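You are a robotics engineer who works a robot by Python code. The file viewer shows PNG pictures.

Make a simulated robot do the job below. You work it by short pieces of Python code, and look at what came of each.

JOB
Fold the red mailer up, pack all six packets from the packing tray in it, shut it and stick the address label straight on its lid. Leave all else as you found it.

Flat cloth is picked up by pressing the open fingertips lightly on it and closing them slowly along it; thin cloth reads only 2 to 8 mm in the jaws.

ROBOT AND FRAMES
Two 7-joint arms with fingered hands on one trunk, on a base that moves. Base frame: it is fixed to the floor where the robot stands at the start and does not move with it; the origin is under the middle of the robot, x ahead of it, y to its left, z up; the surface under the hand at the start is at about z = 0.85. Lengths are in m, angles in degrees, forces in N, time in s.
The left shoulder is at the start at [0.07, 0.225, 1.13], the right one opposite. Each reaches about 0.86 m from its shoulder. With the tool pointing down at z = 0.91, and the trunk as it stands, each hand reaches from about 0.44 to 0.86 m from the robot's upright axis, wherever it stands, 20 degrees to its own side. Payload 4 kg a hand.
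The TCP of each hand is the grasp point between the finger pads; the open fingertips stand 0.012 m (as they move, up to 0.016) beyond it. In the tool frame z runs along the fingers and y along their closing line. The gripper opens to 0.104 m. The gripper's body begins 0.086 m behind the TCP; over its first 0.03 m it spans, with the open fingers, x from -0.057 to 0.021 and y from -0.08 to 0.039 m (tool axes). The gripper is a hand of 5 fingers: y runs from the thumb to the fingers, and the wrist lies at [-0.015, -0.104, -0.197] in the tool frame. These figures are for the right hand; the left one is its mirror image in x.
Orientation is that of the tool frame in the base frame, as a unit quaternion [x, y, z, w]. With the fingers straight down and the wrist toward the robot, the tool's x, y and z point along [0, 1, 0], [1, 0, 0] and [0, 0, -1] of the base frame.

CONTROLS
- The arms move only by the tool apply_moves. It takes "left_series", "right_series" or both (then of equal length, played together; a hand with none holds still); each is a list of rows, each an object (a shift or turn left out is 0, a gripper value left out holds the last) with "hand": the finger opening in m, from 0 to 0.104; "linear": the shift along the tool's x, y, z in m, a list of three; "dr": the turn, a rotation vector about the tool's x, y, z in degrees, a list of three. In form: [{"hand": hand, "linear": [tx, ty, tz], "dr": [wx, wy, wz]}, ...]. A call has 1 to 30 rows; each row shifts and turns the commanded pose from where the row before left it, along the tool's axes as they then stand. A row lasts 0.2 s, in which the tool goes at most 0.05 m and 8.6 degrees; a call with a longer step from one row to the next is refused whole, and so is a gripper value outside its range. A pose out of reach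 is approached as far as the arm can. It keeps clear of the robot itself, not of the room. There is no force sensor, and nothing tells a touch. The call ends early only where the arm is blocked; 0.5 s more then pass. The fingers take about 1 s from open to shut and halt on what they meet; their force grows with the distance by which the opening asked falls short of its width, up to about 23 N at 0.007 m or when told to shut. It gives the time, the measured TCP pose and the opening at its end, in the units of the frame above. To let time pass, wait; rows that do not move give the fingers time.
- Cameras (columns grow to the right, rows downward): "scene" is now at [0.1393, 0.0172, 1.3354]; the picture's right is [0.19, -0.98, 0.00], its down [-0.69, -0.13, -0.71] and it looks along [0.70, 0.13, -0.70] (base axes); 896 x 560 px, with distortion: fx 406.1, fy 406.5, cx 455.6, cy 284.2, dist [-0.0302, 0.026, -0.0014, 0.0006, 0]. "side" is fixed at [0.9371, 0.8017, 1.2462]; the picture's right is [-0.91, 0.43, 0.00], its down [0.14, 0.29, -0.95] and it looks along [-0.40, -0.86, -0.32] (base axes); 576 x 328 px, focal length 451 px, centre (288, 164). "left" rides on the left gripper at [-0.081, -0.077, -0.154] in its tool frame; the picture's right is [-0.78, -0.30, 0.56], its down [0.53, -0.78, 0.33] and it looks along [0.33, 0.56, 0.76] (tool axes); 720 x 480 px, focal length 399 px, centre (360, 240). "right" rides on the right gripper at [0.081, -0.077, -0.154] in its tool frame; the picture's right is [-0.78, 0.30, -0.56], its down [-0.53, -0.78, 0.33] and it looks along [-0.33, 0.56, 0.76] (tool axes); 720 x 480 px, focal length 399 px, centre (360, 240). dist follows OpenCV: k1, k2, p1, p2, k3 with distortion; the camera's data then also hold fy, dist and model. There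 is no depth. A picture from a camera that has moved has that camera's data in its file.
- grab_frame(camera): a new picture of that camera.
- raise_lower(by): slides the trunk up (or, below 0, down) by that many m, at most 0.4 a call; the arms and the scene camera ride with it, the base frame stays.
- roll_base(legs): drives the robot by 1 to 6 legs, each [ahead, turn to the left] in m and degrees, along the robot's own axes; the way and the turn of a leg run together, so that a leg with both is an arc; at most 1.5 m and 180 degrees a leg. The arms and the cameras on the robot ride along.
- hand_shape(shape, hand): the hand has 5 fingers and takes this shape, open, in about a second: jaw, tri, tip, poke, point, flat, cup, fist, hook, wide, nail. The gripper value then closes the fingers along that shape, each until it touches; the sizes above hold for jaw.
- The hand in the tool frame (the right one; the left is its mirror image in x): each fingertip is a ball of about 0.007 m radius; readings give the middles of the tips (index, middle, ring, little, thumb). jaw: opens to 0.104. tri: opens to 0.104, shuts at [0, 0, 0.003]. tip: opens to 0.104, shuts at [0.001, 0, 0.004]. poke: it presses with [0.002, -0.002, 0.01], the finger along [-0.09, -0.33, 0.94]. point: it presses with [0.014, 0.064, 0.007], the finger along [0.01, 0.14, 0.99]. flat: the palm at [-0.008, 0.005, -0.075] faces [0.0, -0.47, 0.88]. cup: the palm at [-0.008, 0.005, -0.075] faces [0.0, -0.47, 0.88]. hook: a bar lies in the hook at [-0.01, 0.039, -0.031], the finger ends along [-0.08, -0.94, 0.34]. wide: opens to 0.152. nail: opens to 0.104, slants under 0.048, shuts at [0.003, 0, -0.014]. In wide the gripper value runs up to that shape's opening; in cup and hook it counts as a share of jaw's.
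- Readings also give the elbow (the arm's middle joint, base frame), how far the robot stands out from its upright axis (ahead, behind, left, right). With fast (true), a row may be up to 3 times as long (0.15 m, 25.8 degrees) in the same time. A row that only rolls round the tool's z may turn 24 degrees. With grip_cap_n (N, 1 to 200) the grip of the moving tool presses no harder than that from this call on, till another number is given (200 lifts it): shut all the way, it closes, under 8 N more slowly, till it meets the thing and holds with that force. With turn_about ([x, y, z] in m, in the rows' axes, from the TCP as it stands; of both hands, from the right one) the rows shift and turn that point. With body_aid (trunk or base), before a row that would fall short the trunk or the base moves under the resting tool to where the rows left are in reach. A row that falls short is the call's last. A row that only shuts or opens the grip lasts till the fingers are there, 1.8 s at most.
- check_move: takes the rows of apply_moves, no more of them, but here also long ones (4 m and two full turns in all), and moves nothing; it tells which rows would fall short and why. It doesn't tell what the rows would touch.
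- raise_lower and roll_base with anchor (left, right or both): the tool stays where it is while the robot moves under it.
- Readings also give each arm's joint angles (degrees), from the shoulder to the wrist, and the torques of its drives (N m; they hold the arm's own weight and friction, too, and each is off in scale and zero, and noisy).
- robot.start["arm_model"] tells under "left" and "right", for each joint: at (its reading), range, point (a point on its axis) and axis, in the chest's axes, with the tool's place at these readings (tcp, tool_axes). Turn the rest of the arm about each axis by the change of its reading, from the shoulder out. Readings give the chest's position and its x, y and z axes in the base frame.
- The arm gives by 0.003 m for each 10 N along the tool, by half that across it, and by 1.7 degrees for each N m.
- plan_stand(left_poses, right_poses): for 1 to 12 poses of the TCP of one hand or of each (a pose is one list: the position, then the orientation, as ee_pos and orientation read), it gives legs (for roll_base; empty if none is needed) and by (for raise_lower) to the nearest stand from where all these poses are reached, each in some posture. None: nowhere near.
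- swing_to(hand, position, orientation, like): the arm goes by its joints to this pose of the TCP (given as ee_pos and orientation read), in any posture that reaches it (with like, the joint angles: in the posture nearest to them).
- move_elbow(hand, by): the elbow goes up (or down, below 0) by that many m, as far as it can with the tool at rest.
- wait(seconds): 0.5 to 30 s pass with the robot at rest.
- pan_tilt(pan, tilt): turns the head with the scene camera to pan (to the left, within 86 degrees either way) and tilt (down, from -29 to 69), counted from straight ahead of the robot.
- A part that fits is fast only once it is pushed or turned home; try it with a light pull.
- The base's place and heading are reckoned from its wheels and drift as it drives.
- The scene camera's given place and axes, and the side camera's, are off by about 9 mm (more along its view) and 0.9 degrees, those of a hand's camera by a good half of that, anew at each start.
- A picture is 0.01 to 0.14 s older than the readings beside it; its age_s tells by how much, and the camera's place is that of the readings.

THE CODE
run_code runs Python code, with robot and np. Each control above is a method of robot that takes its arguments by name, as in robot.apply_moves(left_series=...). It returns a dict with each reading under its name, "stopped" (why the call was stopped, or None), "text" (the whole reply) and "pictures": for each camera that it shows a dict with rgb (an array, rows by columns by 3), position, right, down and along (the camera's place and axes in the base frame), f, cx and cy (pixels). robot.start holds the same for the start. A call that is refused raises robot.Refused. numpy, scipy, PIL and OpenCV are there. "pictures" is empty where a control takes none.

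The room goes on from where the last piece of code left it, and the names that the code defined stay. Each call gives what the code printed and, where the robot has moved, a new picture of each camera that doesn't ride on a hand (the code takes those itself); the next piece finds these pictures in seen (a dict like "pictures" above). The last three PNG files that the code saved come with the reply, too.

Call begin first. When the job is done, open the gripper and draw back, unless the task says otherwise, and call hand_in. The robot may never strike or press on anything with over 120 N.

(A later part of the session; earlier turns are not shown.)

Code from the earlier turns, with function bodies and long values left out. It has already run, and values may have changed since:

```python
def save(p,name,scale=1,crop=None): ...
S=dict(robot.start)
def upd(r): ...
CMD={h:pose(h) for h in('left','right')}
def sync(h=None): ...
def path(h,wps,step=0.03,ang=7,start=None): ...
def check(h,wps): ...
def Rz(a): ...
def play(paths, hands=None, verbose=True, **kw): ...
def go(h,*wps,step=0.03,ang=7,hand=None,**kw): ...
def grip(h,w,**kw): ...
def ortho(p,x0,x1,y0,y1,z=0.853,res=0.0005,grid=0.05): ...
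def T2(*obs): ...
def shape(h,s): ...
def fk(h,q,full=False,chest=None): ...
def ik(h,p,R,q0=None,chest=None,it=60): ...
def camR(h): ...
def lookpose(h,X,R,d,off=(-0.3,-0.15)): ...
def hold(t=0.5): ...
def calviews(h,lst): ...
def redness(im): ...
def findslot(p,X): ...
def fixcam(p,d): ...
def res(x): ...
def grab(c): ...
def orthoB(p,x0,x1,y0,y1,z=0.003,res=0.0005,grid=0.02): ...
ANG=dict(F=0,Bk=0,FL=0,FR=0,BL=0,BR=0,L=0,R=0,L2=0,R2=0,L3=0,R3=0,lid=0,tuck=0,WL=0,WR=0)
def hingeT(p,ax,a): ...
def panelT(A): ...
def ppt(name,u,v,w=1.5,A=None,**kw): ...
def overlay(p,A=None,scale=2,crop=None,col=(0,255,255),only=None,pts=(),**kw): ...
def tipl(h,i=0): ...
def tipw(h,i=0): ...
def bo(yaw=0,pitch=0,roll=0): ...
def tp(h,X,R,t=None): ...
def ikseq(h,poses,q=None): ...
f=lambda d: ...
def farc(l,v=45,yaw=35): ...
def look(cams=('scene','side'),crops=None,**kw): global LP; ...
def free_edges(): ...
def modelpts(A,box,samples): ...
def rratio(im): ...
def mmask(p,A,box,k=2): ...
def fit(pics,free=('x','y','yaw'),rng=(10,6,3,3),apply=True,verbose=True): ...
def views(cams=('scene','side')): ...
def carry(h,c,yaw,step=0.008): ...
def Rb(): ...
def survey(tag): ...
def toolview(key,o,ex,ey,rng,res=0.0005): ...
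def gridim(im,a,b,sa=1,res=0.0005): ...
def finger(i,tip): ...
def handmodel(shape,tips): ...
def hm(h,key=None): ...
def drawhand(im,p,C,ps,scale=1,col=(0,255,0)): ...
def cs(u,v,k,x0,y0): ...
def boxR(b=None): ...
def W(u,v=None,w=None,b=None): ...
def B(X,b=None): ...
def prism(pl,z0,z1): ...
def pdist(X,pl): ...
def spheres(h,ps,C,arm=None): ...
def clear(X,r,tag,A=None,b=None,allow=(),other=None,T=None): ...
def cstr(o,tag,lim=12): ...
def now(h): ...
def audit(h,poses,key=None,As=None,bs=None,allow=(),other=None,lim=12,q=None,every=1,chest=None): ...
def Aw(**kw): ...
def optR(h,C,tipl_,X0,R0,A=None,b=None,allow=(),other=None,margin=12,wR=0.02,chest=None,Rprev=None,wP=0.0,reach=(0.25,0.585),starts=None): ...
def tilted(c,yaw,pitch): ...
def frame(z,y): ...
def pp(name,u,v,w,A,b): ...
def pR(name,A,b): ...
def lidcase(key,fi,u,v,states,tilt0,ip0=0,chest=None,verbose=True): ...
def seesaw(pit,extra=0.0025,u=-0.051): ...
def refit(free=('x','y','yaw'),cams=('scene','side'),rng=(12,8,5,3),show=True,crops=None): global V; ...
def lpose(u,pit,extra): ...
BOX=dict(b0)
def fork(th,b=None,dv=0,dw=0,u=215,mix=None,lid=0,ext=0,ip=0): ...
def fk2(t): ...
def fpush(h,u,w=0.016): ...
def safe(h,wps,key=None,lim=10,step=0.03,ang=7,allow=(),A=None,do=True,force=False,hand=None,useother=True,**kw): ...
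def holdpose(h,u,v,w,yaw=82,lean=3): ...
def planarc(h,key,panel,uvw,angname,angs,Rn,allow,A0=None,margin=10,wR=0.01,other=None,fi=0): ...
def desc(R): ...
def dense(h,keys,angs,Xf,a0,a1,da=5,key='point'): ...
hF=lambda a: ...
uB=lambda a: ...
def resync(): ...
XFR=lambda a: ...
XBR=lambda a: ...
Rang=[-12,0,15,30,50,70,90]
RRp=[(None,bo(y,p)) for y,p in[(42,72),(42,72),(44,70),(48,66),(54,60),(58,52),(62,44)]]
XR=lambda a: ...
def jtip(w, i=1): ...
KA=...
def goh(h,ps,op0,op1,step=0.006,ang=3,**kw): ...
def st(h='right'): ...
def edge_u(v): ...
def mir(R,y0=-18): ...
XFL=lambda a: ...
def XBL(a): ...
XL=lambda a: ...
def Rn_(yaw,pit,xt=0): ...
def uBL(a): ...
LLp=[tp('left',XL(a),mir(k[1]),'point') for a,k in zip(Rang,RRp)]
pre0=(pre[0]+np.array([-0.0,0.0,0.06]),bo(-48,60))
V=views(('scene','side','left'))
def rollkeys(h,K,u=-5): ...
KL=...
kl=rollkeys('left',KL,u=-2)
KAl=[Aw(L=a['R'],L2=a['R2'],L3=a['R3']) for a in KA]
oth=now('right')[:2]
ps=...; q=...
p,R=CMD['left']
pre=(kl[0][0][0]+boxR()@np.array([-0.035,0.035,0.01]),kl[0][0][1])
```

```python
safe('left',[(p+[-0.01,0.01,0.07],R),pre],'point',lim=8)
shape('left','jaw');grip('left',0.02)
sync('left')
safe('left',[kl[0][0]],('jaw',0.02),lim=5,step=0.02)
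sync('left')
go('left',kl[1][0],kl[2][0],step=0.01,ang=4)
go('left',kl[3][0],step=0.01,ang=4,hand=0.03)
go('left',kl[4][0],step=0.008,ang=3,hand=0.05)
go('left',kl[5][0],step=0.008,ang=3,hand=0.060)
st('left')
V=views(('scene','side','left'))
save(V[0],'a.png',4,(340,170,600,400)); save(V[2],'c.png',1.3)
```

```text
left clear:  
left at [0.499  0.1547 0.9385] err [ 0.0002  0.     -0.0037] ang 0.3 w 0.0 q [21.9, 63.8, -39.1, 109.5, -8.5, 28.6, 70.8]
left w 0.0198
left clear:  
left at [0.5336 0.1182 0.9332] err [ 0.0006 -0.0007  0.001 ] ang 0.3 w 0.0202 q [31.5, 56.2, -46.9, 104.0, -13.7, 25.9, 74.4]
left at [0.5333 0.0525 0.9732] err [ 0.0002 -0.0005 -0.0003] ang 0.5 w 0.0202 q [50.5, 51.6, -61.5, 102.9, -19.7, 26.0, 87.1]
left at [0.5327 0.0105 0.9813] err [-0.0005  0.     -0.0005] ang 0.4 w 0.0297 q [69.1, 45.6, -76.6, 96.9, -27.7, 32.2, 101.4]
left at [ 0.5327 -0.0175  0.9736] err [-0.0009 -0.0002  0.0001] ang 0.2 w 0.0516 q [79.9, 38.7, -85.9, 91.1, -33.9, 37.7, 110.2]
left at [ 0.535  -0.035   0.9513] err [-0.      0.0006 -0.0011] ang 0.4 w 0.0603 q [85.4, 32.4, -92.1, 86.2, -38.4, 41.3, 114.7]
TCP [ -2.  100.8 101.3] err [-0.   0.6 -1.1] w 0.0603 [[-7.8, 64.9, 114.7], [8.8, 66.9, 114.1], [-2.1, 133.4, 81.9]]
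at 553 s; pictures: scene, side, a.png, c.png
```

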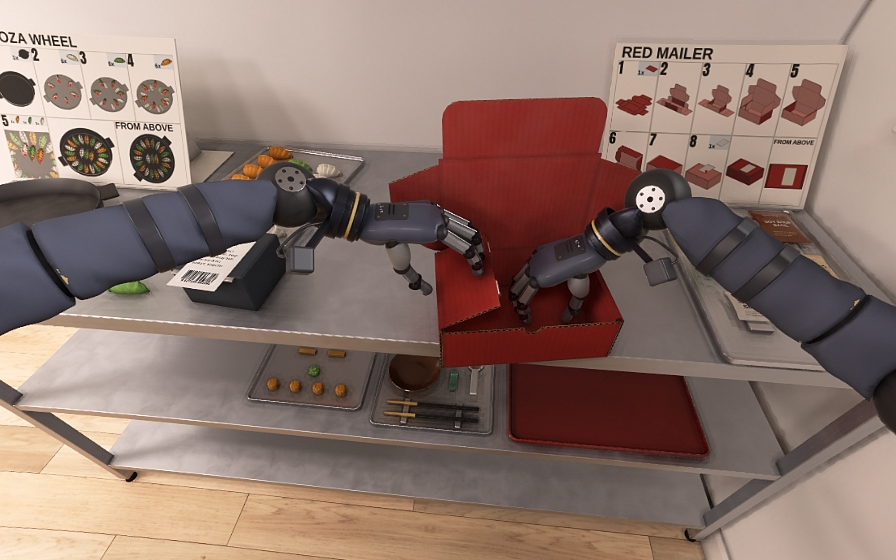

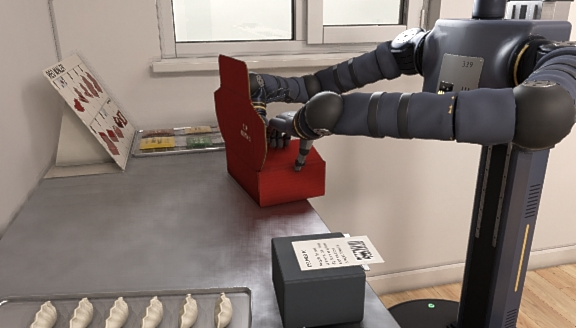

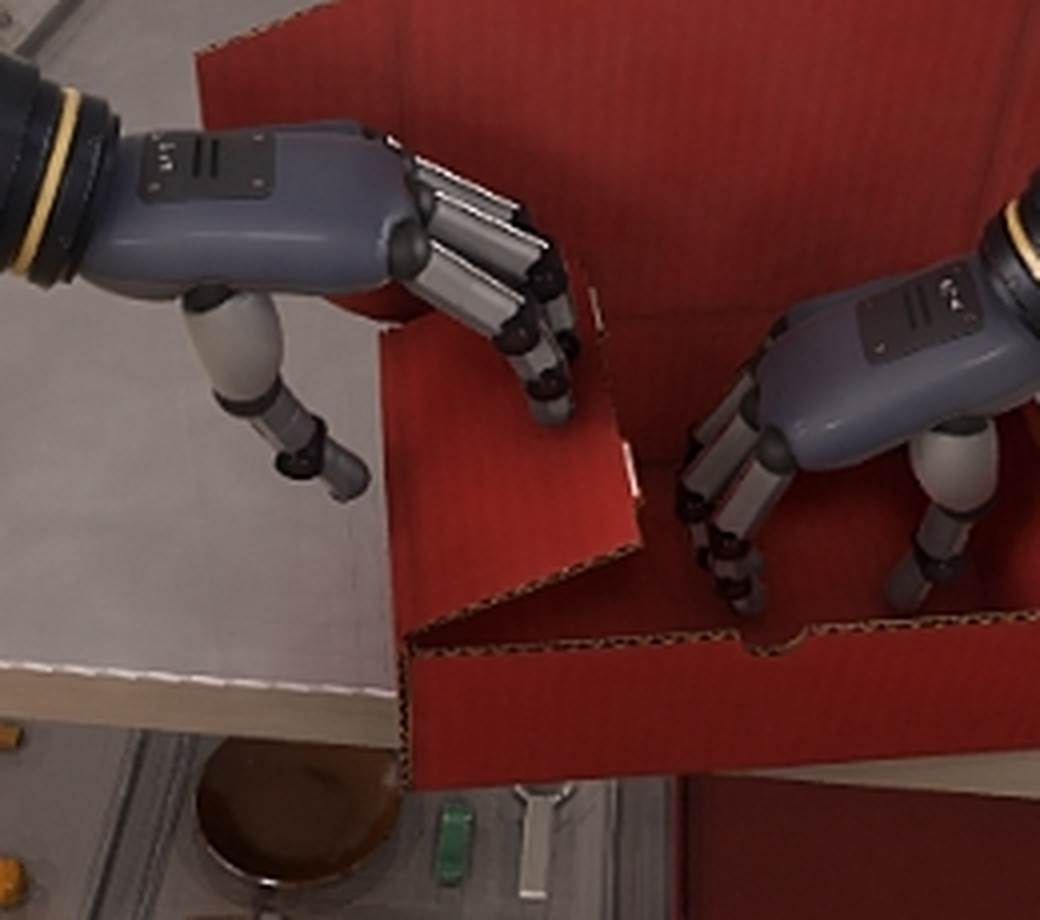

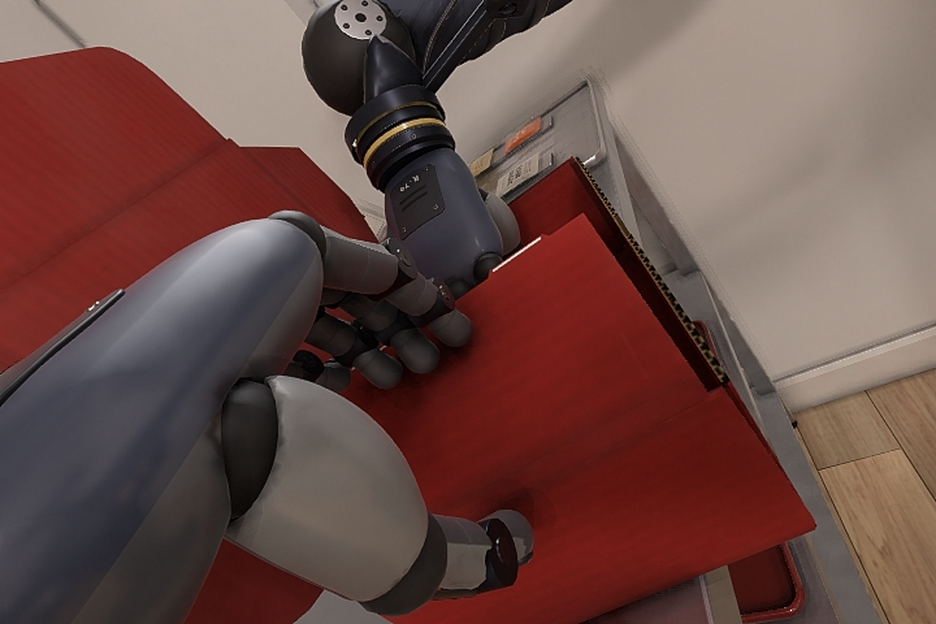

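```python
op=0.060
for ps,o in kl[6:]:
    goh('left',ps,op,o,verbose=False);op=o;st('left')
goh('left',(W(-0.002,0.1055,0.018),bo(-90,0)),op,0.032,verbose=False);st('left')
V=views(('scene','side','right'))
save(V[0],'a.png',4,(340,200,600,400)); save(V[2],'c.png',1.3)
```

```text
TCP [-2.9 93.6 78.9] err [-0.9 -1.3 -0.3] w 0.0680 [[-8.4, 53.6, 89.3], [8.5, 51.5, 89.8], [-3.5, 131.0, 62.0]]
TCP [-2.5 96.3 55.7] err [-0.5 -0.8  0.3] w 0.0504 [[-8.5, 63.2, 59.8], [8.5, 62.4, 59.6], [-2.0, 125.2, 45.9]]
TCP [ -2.2 103.5  38.3] err [-0.2 -0.6  1.2] w 0.0403 [[-8.0, 74.9, 38.9], [9.0, 74.6, 38.9], [-1.6, 125.6, 32.7]]
TCP [ -1.6 105.7  20.1] err [0.4 0.2 2.1] w 0.0312 [[-7.4, 82.3, 15.6], [9.4, 81.9, 17.0], [-1.4, 126.0, 17.4]]
at 559 s; pictures: scene, side, a.png, c.png
```

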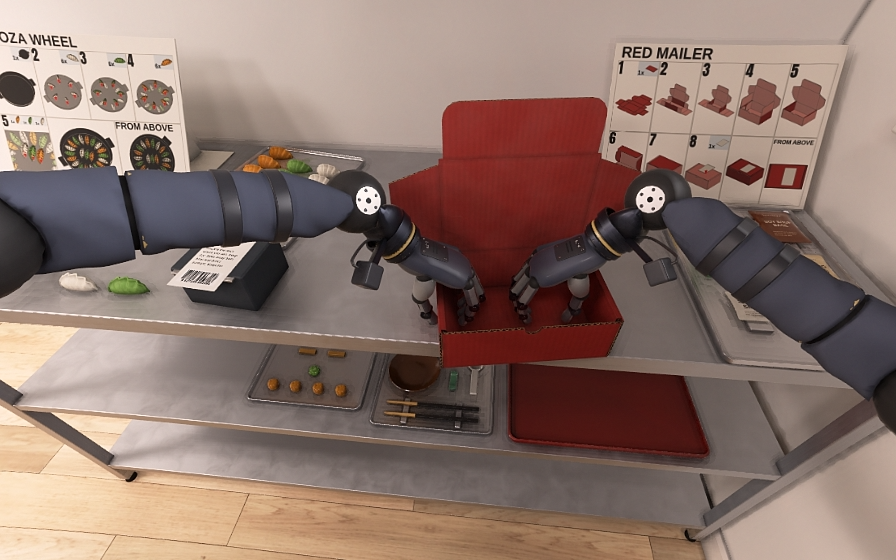

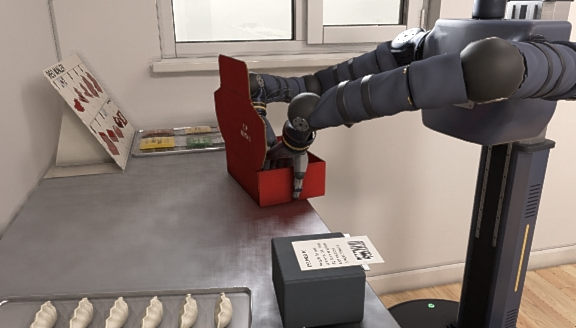

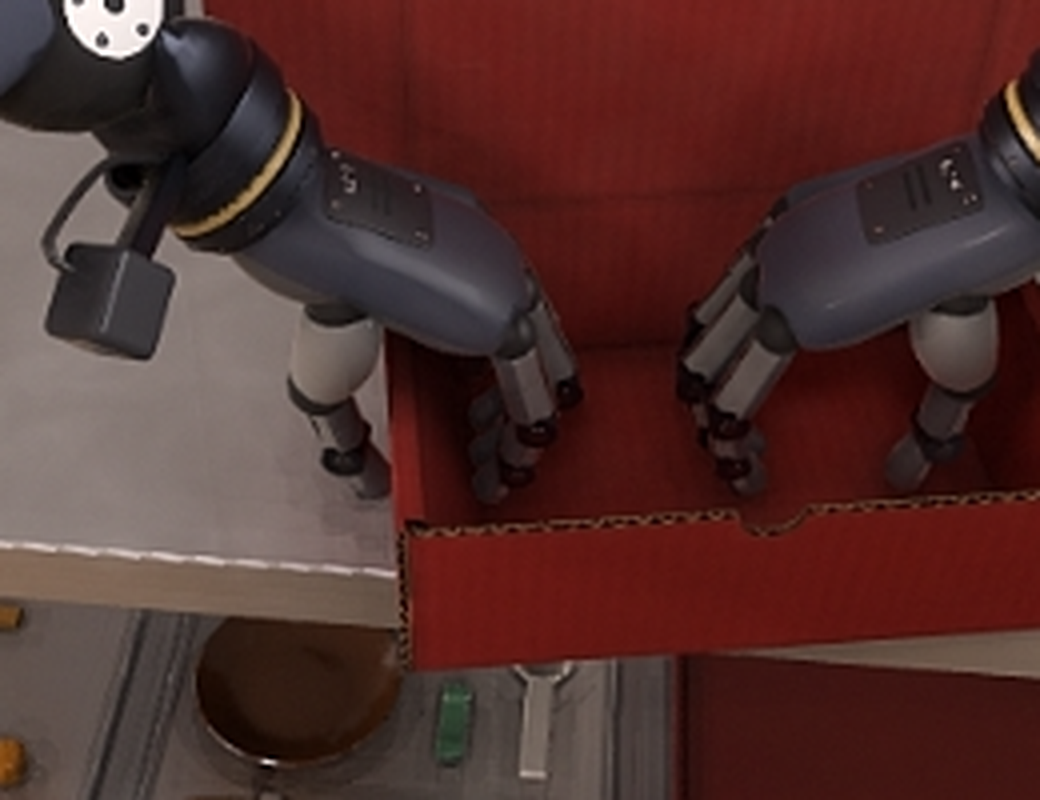

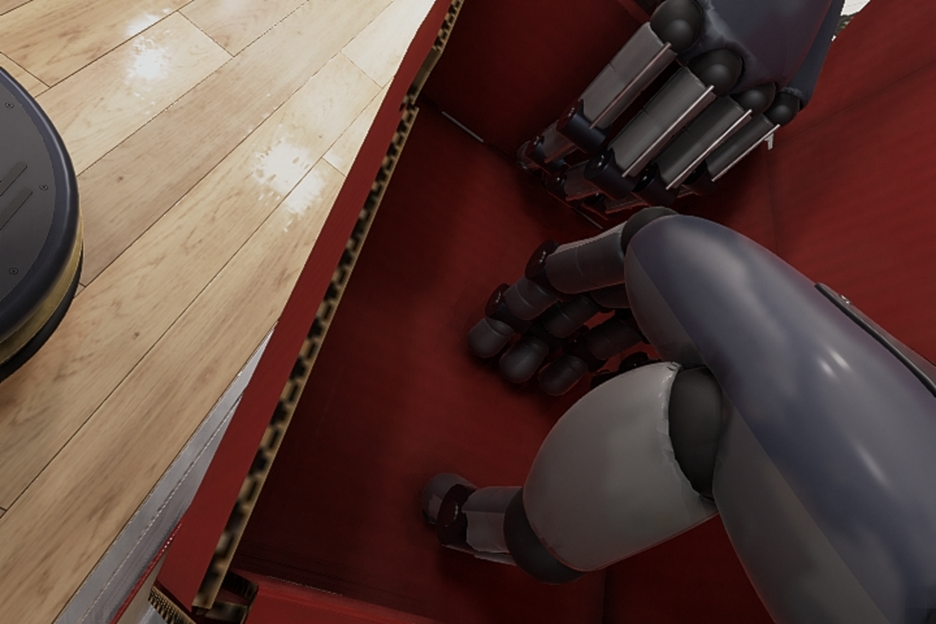

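```python
go('left',(W(-0.002,0.107,0.0145),bo(-90,-1)),step=0.003);st('left')
for v,w,pt in ((0.110,0.0145,-1),(0.113,0.015,1),(0.115,0.016,4),(0.116,0.017,7)):
    play({'left':[(W(-0.002,v,w),bo(-90,pt))]*4},{'left':0.0},verbose=False);st('left')
    if S['left_gripper_width']<0.0095: break
V=views(('scene','side','right'))
save(V[0],'a.png',4,(340,200,600,400)); save(V[2],'c.png',3,(290,0,620,220))
```

```text
left at [ 0.5349 -0.0314  0.8656] err [-0.0003 -0.0026  0.0011] ang 0.3 w 0.0317 q [96.6, 18.7, -112.4, 80.7, -52.4, 43.0, 132.4]
TCP [ -2.2 104.4  15.6] err [-0.2 -2.6  1.1] w 0.0317 [[-9.3, 80.6, 11.2], [8.4, 79.3, 12.1], [-2.3, 126.4, 13.1]]
TCP [ -2.6 112.2  14.1] err [-0.6  2.2 -0.4] w 0.0227 [[-8.8, 95.0, 10.3], [8.9, 93.9, 10.5], [-2.5, 126.5, 13.3]]
TCP [ -1.6 116.1  13.7] err [ 0.4  3.1 -1.3] w 0.0189 [[-7.5, 102.2, 11.3], [8.0, 102.4, 11.8], [-1.0, 125.6, 12.1]]
TCP [ -1.3 117.9  13.2] err [ 0.7  2.9 -2.8] w 0.0128 [[-7.7, 106.2, 10.8], [8.7, 105.2, 11.3], [-1.8, 125.0, 11.4]]
TCP [ -1.4 118.1  13.3] err [ 0.6  2.1 -3.7] w 0.0123 [[-7.9, 106.3, 11.5], [8.5, 105.3, 12.1], [-1.9, 125.1, 11.1]]
at 564 s; pictures: scene, side, a.png, c.png
```

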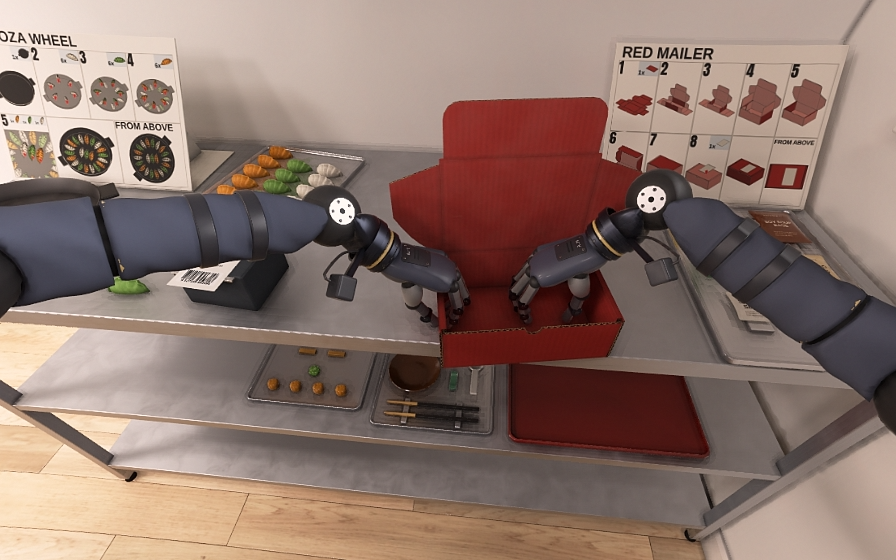

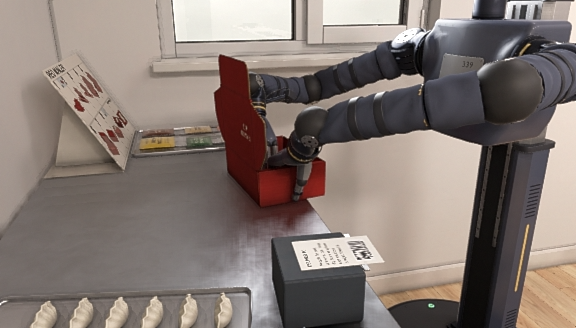

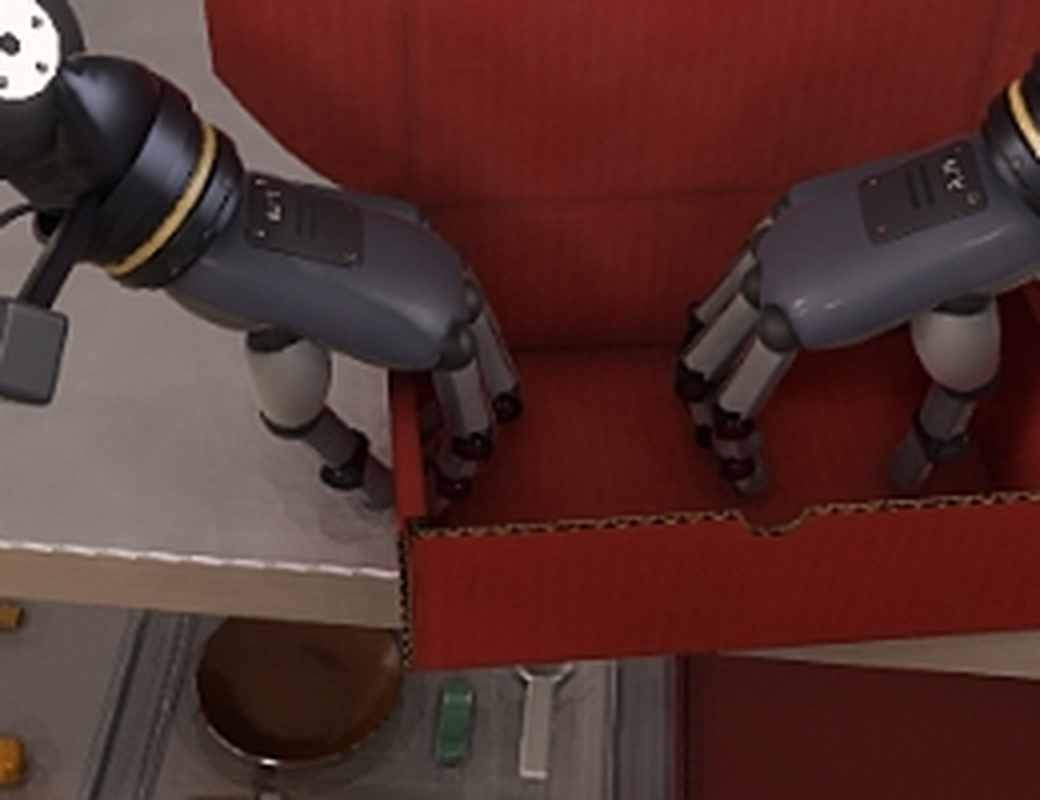

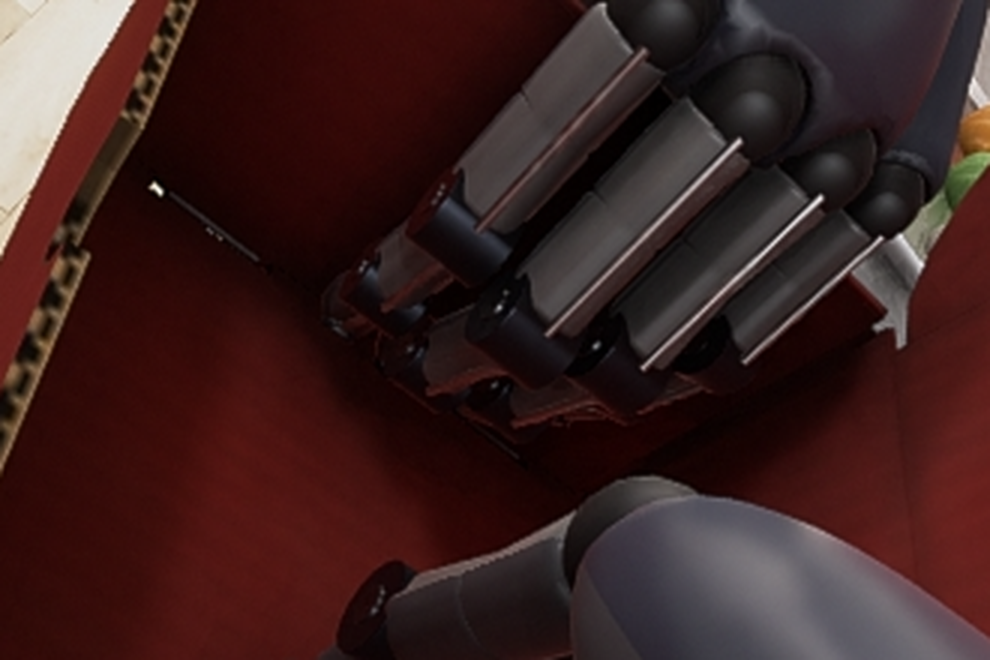

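```python
for v,w,pt in ((0.117,0.014,3),(0.117,0.013,-1)):
    play({'left':[(W(-0.002,v,w),bo(-90,pt))]*3},{'left':0.0},verbose=False);st('left')
play({'left':[(W(-0.002,0.116,0.016),bo(-90,0))]*4},{'left':0.04},verbose=False);st('left')
go('left',(W(-0.002,0.116,0.06),bo(-90,0)),step=0.012)
ANG.update(L=90,L2=90,L3=90)
V=views(('scene','side','right','left'))
save(V[0],'a.png',4,(340,200,660,400)); save(V[2],'c.png',3,(290,0,620,220)); save(V[3],'b.png',1.3)
```

```text
TCP [ -1.5 118.   13.1] err [ 0.5  1.  -0.9] w 0.0123 [[-6.9, 106.4, 10.4], [8.4, 105.3, 11.1], [-2.0, 125.1, 11.3]]
TCP [ -1.2 117.4  13.7] err [0.8 0.4 0.7] w 0.0112 [[-7.1, 106.0, 10.1], [8.8, 105.0, 10.9], [-1.5, 125.3, 12.2]]
TCP [ -2.2 115.2  16. ] err [-0.2 -0.8  0. ] w 0.0398 [[-8.2, 87.9, 12.3], [9.0, 88.2, 11.6], [-2.5, 143.0, 12.1]]
left at [ 0.5351 -0.0199  0.9095] err [-0.0003 -0.0001 -0.0005] ang 0.4 w 0.0405 q [100.6, 21.2, -110.7, 82.7, -50.7, 46.2, 133.2]
at 569 s; pictures: scene, side, a.png, c.png, b.png
```

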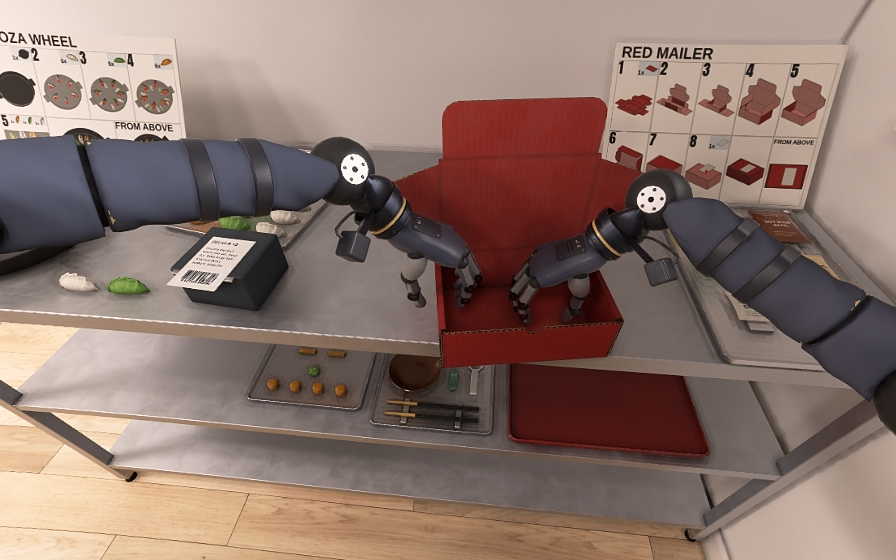

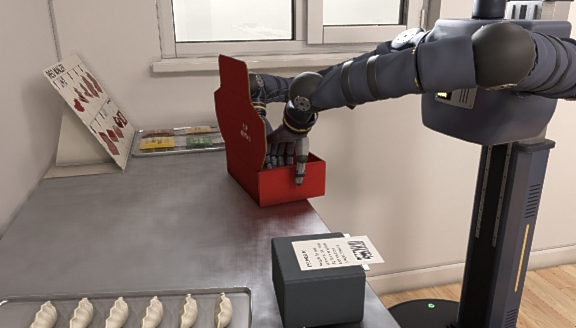

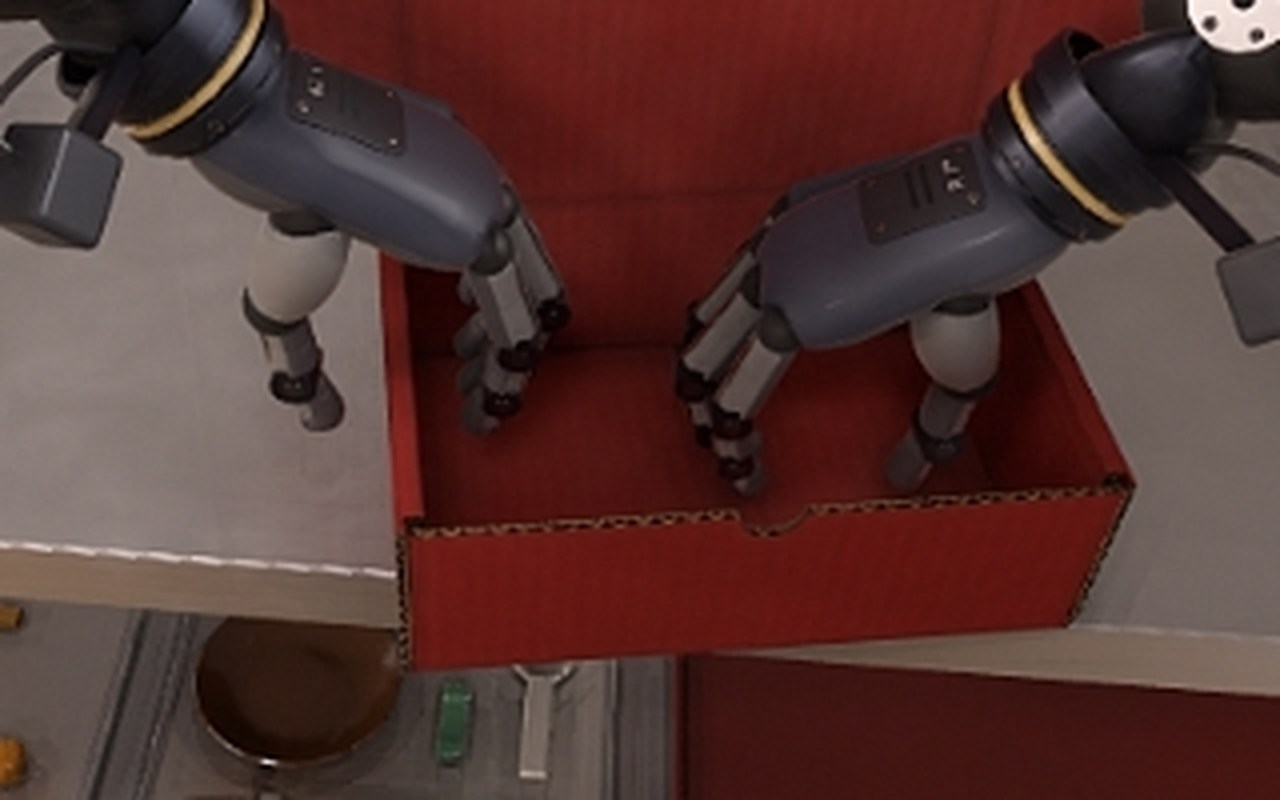

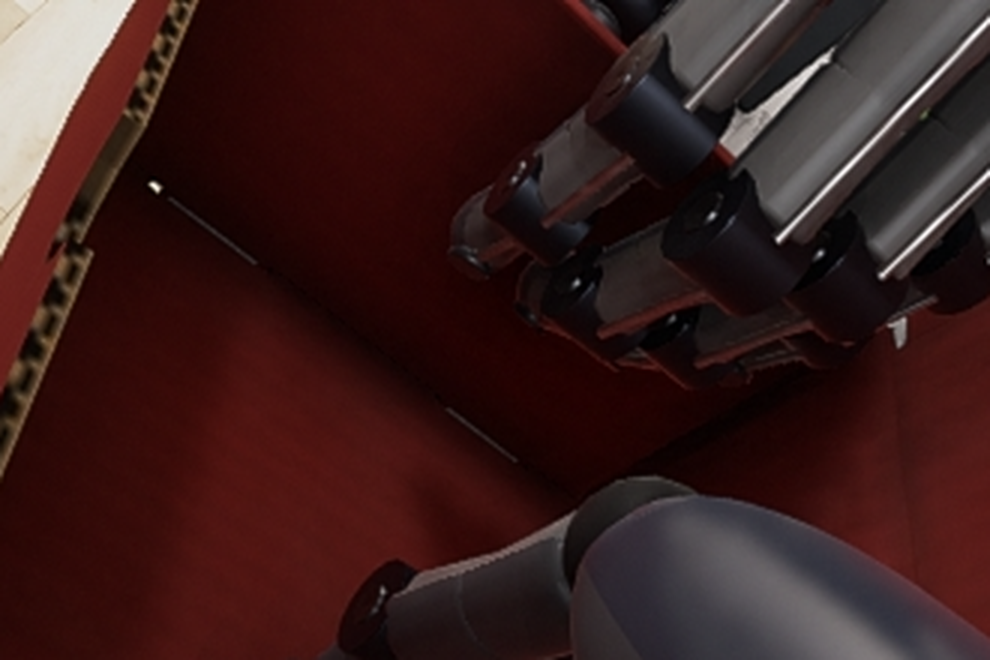

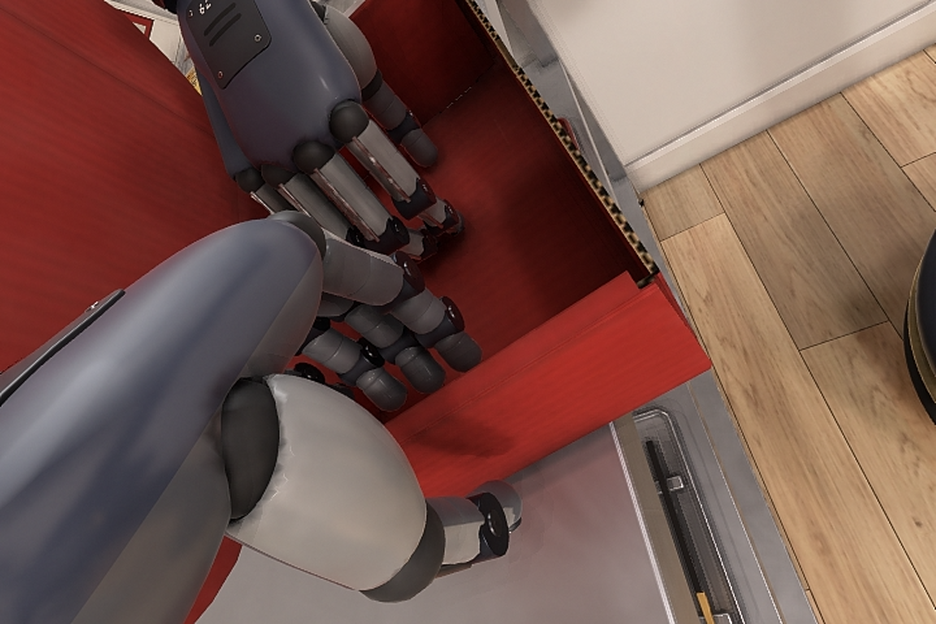

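```python
go('left',(W(-0.002,0.116,0.108),bo(-90,0)),step=0.015)
grip('left',0.0);sync('left')
t=jtip(0.0,1)
go('left',(W(-0.002,0.1185,0.098),bo(-90,0)),step=0.006);st('left')
for w in (0.092,0.089,0.086):
    play({'left':[(W(-0.002,0.1185,w),bo(-90,0))]*2},verbose=False);st('left')
Vb=grab('right')
go('left',(W(-0.002,0.1185,0.11),bo(-90,0)),step=0.01)
V=views(('right',))
save(Vb,'a.png',3,(290,0,620,220));save(V[0],'b.png',3,(290,0,620,220))
```

```text
left at [ 0.5364 -0.0192  0.9575] err [ 0.001   0.0006 -0.0005] ang 0.3 w 0.0405 q [105.1, 21.8, -108.6, 82.9, -48.6, 50.5, 134.9]
left w 0.0003
left at [ 0.534  -0.0172  0.9477] err [-0.0015  0.0002 -0.0003] ang 0.3 w 0.0003 q [104.2, 22.1, -109.0, 83.5, -49.1, 49.7, 134.2]
TCP [ -3.5 118.6  97.7] err [-1.5  0.1 -0.3] w 0.0003 [[-11.8, 115.6, 93.8], [8.4, 117.3, 95.3], [-2.5, 118.8, 95.5]]
TCP [ -4.3 119.1  93.4] err [-2.3  0.6  1.4] w 0.0003 [[-12.6, 116.0, 89.5], [7.6, 117.8, 91.0], [-3.4, 119.3, 91.2]]
TCP [ -3.8 117.1  92.8] err [-1.8 -1.4  3.8] w 0.0003 [[-9.6, 114.5, 88.6], [8.1, 115.7, 90.4], [-1.7, 118.0, 91.8]]
TCP [ -2.9 116.6  93.3] err [-0.9 -1.9  7.3] w 0.0003 [[-10.4, 113.8, 88.7], [7.8, 114.3, 89.6], [-1.1, 116.3, 92.8]]
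left at [ 0.5353 -0.0167  0.9582] err [-0.0002  0.0007 -0.0018] ang 0.4 w 0.0003 q [105.1, 22.2, -108.4, 83.2, -48.6, 50.9, 134.4]
at 576 s; pictures: scene, side, a.png, b.png
```

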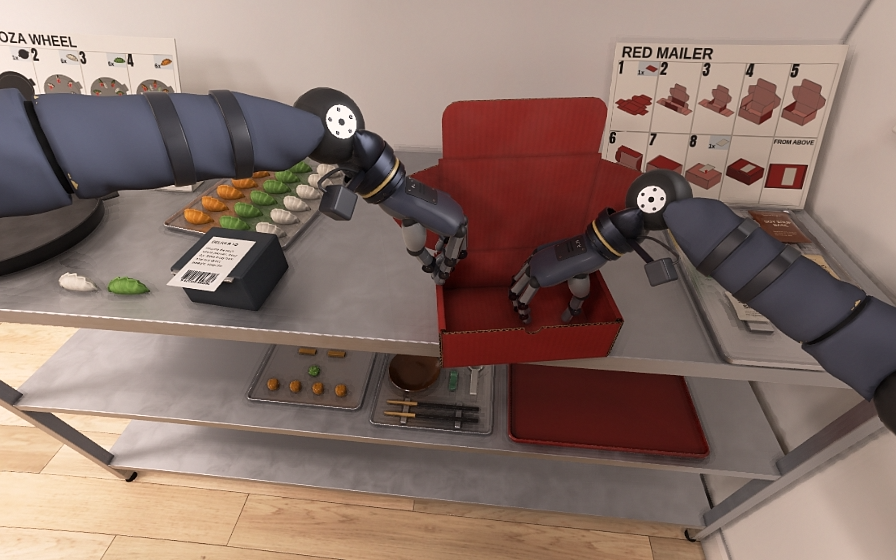

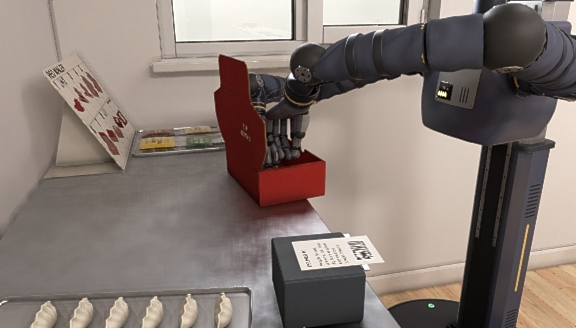

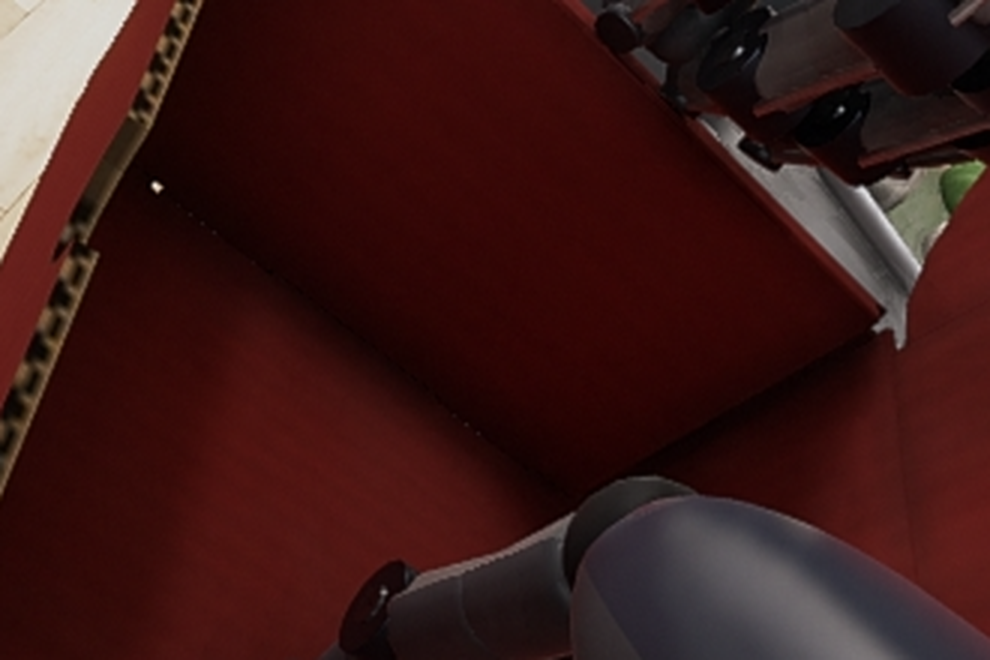

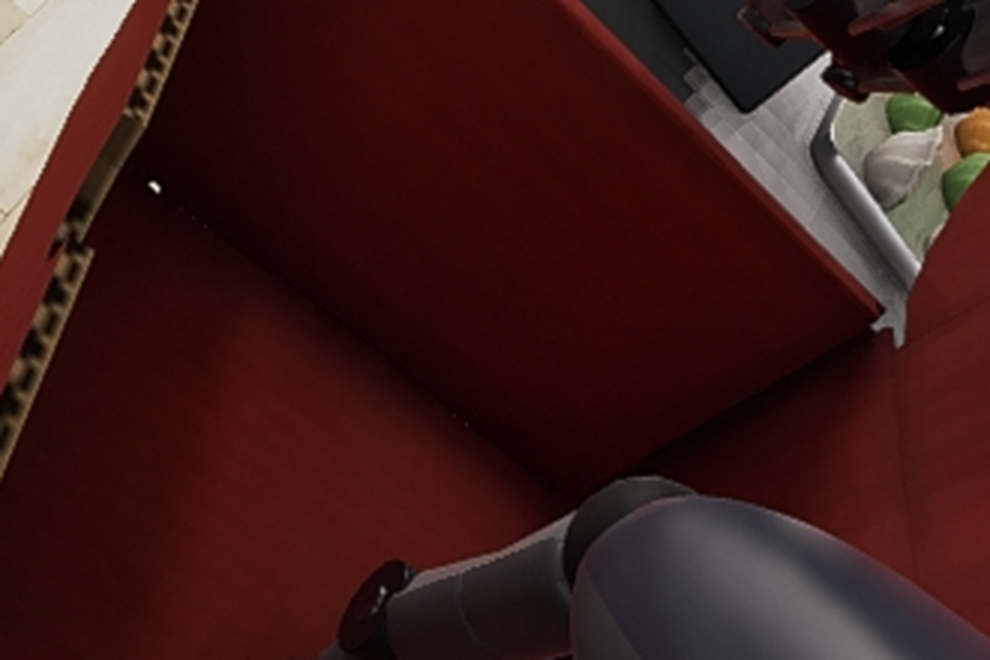

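```python
grip('left',0.04)
play({'left':path('left',[(W(-0.002,0.116,0.05),bo(-90,3))],0.015,4,start=CMD['left'])})
p,R=CMD['right']
go('right',(p+[0,0,0.03],R),step=0.01);resync()
safe('right',[holdpose('right',-0.004,-0.05,0.11,86,0),(W(-0.004,-0.1185,0.11),bo(90,0))],('jaw',0.045),lim=5,step=0.02)
grip('right',0.0);sync('right')
go('right',(W(-0.002,-0.1175,0.098),bo(90,0)),step=0.006);st('right')
for w in (0.092,0.089,0.087):
    play({'right':[(W(-0.002,-0.1175,w),bo(90,0))]*2},verbose=False);st('right')
go('right',(W(-0.002,-0.1165,0.11),bo(90,0)),step=0.01)
grip('right',0.04)
go('right',(W(-0.002,-0.115,0.05),bo(90,3)),step=0.015)
resync()
refit(('x','y','yaw'),cams=('scene','side','left','right'),rng=(8,5,3),show=False)
st('left');st('right')
save(V[2],'a.png',1.3);save(V[3],'b.png',1.3)
```

```text
left w 0.038
left at [ 0.5331 -0.0188  0.8991] err [-0.0023  0.001  -0.0009] ang 0.3 w 0.0382 q [98.0, 23.2, -109.3, 83.7, -50.2, 44.6, 130.4]
right at [ 0.5308 -0.1822  0.8808] err [ 0.0014 -0.0003 -0.0012] ang 0.1 w 0.0439 q [57.1, 46.4, -51.2, 93.2, 94.6, -77.8, -45.8]
right clear: R2/thbP:15@0.00 R3/thbP:15@0.00 
right at [ 0.5271 -0.2532  0.9597] err [-0.001   0.001  -0.0003] ang 0.1 w 0.0453 q [64.4, 51.4, -46.4, 87.9, 104.3, -91.5, -54.9]
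right w 0.0
right at [ 0.5318 -0.2534  0.9478] err [ 0.0017 -0.0001 -0.0002] ang 0.4 w 0.0 q [63.4, 50.9, -46.7, 86.8, 103.7, -90.9, -56.6]
TCP [  -0.3 -117.6   97.8] err [ 1.7 -0.1 -0.2] w 0.0000 [[-5.7, -112.3, 94.1], [10.8, -112.5, 94.6], [1.4, -116.9, 96.9]]
TCP [  -2.7 -117.3   92.3] err [-0.7  0.2  0.3] w 0.0000 [[-8.1, -112.1, 88.6], [8.4, -112.3, 89.1], [-1.0, -116.6, 91.4]]
TCP [  -2.7 -117.2   92.1] err [-0.7  0.3  3.1] w 0.0000 [[-8.1, -112.0, 88.4], [8.4, -112.1, 88.9], [-1.0, -116.5, 91.2]]
TCP [  -2.6 -116.8   92. ] err [-0.6  0.7  5. ] w 0.0000 [[-8.0, -111.5, 88.3], [8.5, -111.8, 88.8], [-0.9, -116.1, 91.1]]
right at [ 0.5296 -0.2528  0.9594] err [-0.0005 -0.0005 -0.0006] ang 0.3 w 0.0 q [66.0, 51.2, -48.2, 86.7, 105.1, -91.3, -55.6]
right w 0.0395
right at [ 0.5289 -0.2519  0.9007] err [-0.0012 -0.0011  0.0007] ang 0.4 w 0.0395 q [57.8, 51.9, -47.6, 86.3, 104.8, -85.1, -61.7]
fit n [210, 190, 88, 40] med 0.66 c [ 0.5353 -0.1352  0.85  ] yaw -1.04 {}
TCP [ -1.6 115.1  46.9] err [0. 0. 0.] w 0.0382 [[-7.8, 88.2, 43.7], [8.5, 88.3, 43.8], [-1.3, 143.1, 42.9]]
TCP [  -4.3 -116.8   50.7] err [0. 0. 0.] w 0.0395 [[-10.0, -88.9, 47.6], [7.0, -89.2, 49.0], [-4.5, -144.3, 45.7]]
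at 591 s; pictures: scene, side, a.png, b.png
```

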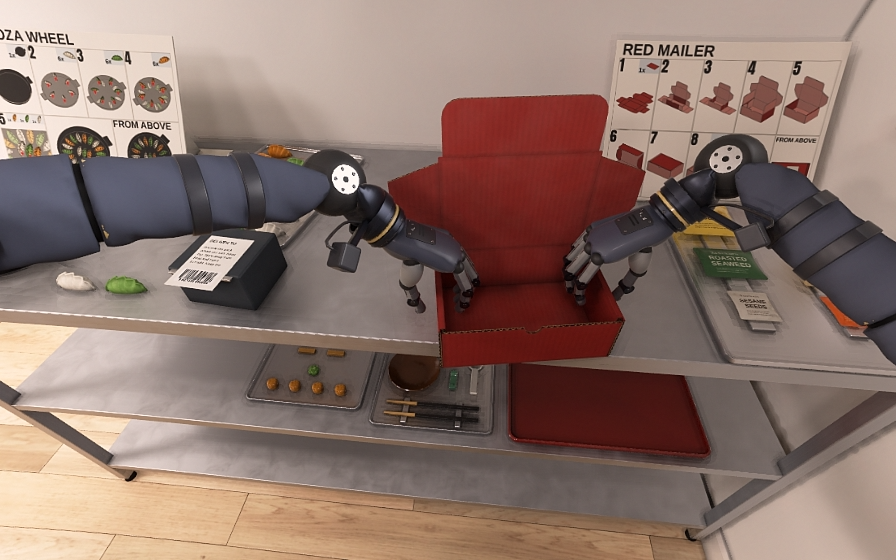

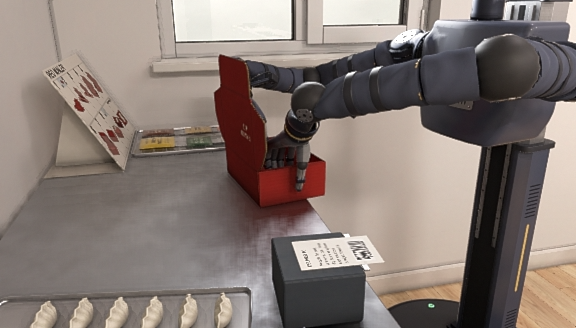

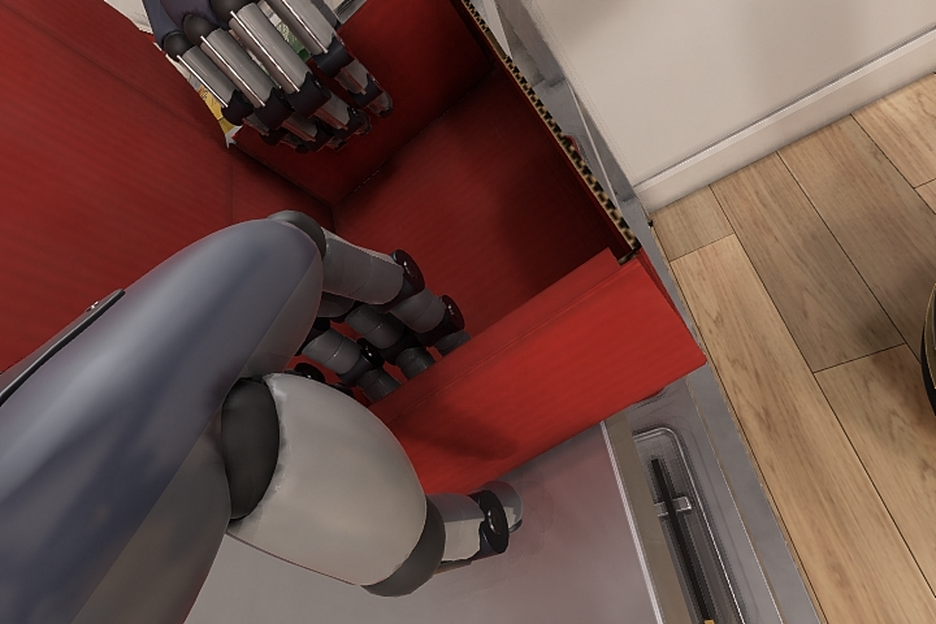

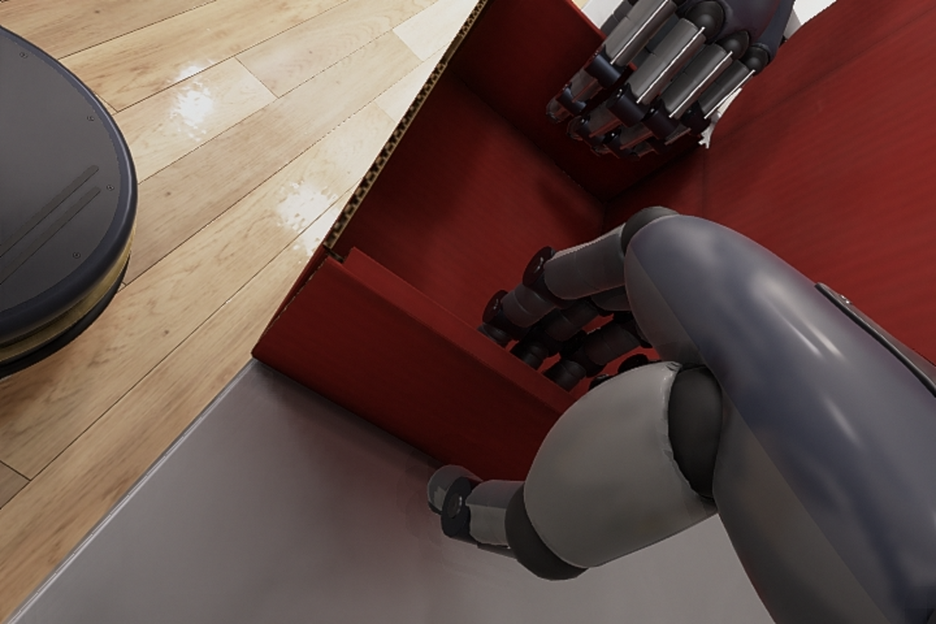

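```python
play({'left':[(W(-0.002,0.1155,0.049),bo(-90,3))]*2,'right':[(W(-0.002,-0.1155,0.049),bo(90,3))]*2},verbose=False)
upd(robot.apply_moves(left_series=[{'hand':0.0}],right_series=[{'hand':0.0}]))
st('left');st('right')
c3=np.array([0.588,-0.062,0.85]);y3=-8
d=y3-BOX['yaw'];P={}
for h in('left','right'):
    p,R=CMD[h];P[h]=[]
    for t in np.linspace(0,1,13)[1:]:
        P[h].append((BOX['c']+t*(c3-BOX['c'])+Rz(t*d)@(p-BOX['c'])+[0,0,0.001*min(1,4*t)],Rz(t*d)@R))
    print(check(h,[P[h][-1]])[:100])
play(P)
BOX['c']=c3.copy();BOX['yaw']=y3
upd(robot.apply_moves(left_series=[{'hand':0.04}],right_series=[{'hand':0.04}]))
resync()
play({h:path(h,[(CMD[h][0]+[0,0,0.065],CMD[h][1])],0.02,4,start=CMD[h]) for h in('left','right')})
refit(('x','y','yaw','Bk'),cams=('scene','side','left'),rng=(8,5,3))
print([round(edge_u(v)*1000) for v in (-0.118,0,0.118)])
```

```text
TCP [ -4.  115.2  52.4] err [-2.  -0.3  3.4] w 0.0056 [[-9.3, 104.9, 49.0], [6.6, 104.9, 48.6], [-4.2, 123.7, 50.3]]
TCP [   0.1 -115.    49.6] err [2.1 0.5 0.6] w 0.0000 [[-6.2, -108.2, 44.9], [11.3, -106.8, 47.1], [0.2, -125.0, 45.6]]
every row is in reach
left fingertips at the last pose, as now bent (base frame): [[0.596, 0.044, 0.
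every row is in reach
right fingertips at the last pose, as now bent (base frame): [[0.564, -0.168, 
left at [0.6017 0.0537 0.9021] err [-0.0004  0.001   0.0021] ang 0.5 w 0.0055 q [92.8, 23.8, -102.6, 63.2, -44.0, 63.9, 108.0]
right at [ 0.5713 -0.1742  0.8989] err [ 0.0014  0.0019 -0.0011] ang 0.6 w 0.0 q [61.6, 40.9, -50.7, 82.8, 96.3, -79.7, -49.8]
left at [0.5998 0.0534 0.9677] err [-0.002   0.0001  0.001 ] ang 0.0 w 0.0392 q [98.9, 24.3, -101.1, 63.9, -42.8, 68.4, 112.5]
right at [ 0.5707 -0.1776  0.9652] err [-0.0004 -0.002   0.0007] ang 0.1 w 0.041 q [68.5, 41.2, -49.9, 83.3, 98.9, -84.8, -45.1]
fit n [195, 225, 144] med 0.67 c [ 0.5876 -0.0623  0.85  ] yaw -8.08 {'Bk': np.float64(87.6)}
[-99, -94, -89]
at 600 s; pictures: scene, side, a.png, b.png, c.png
```

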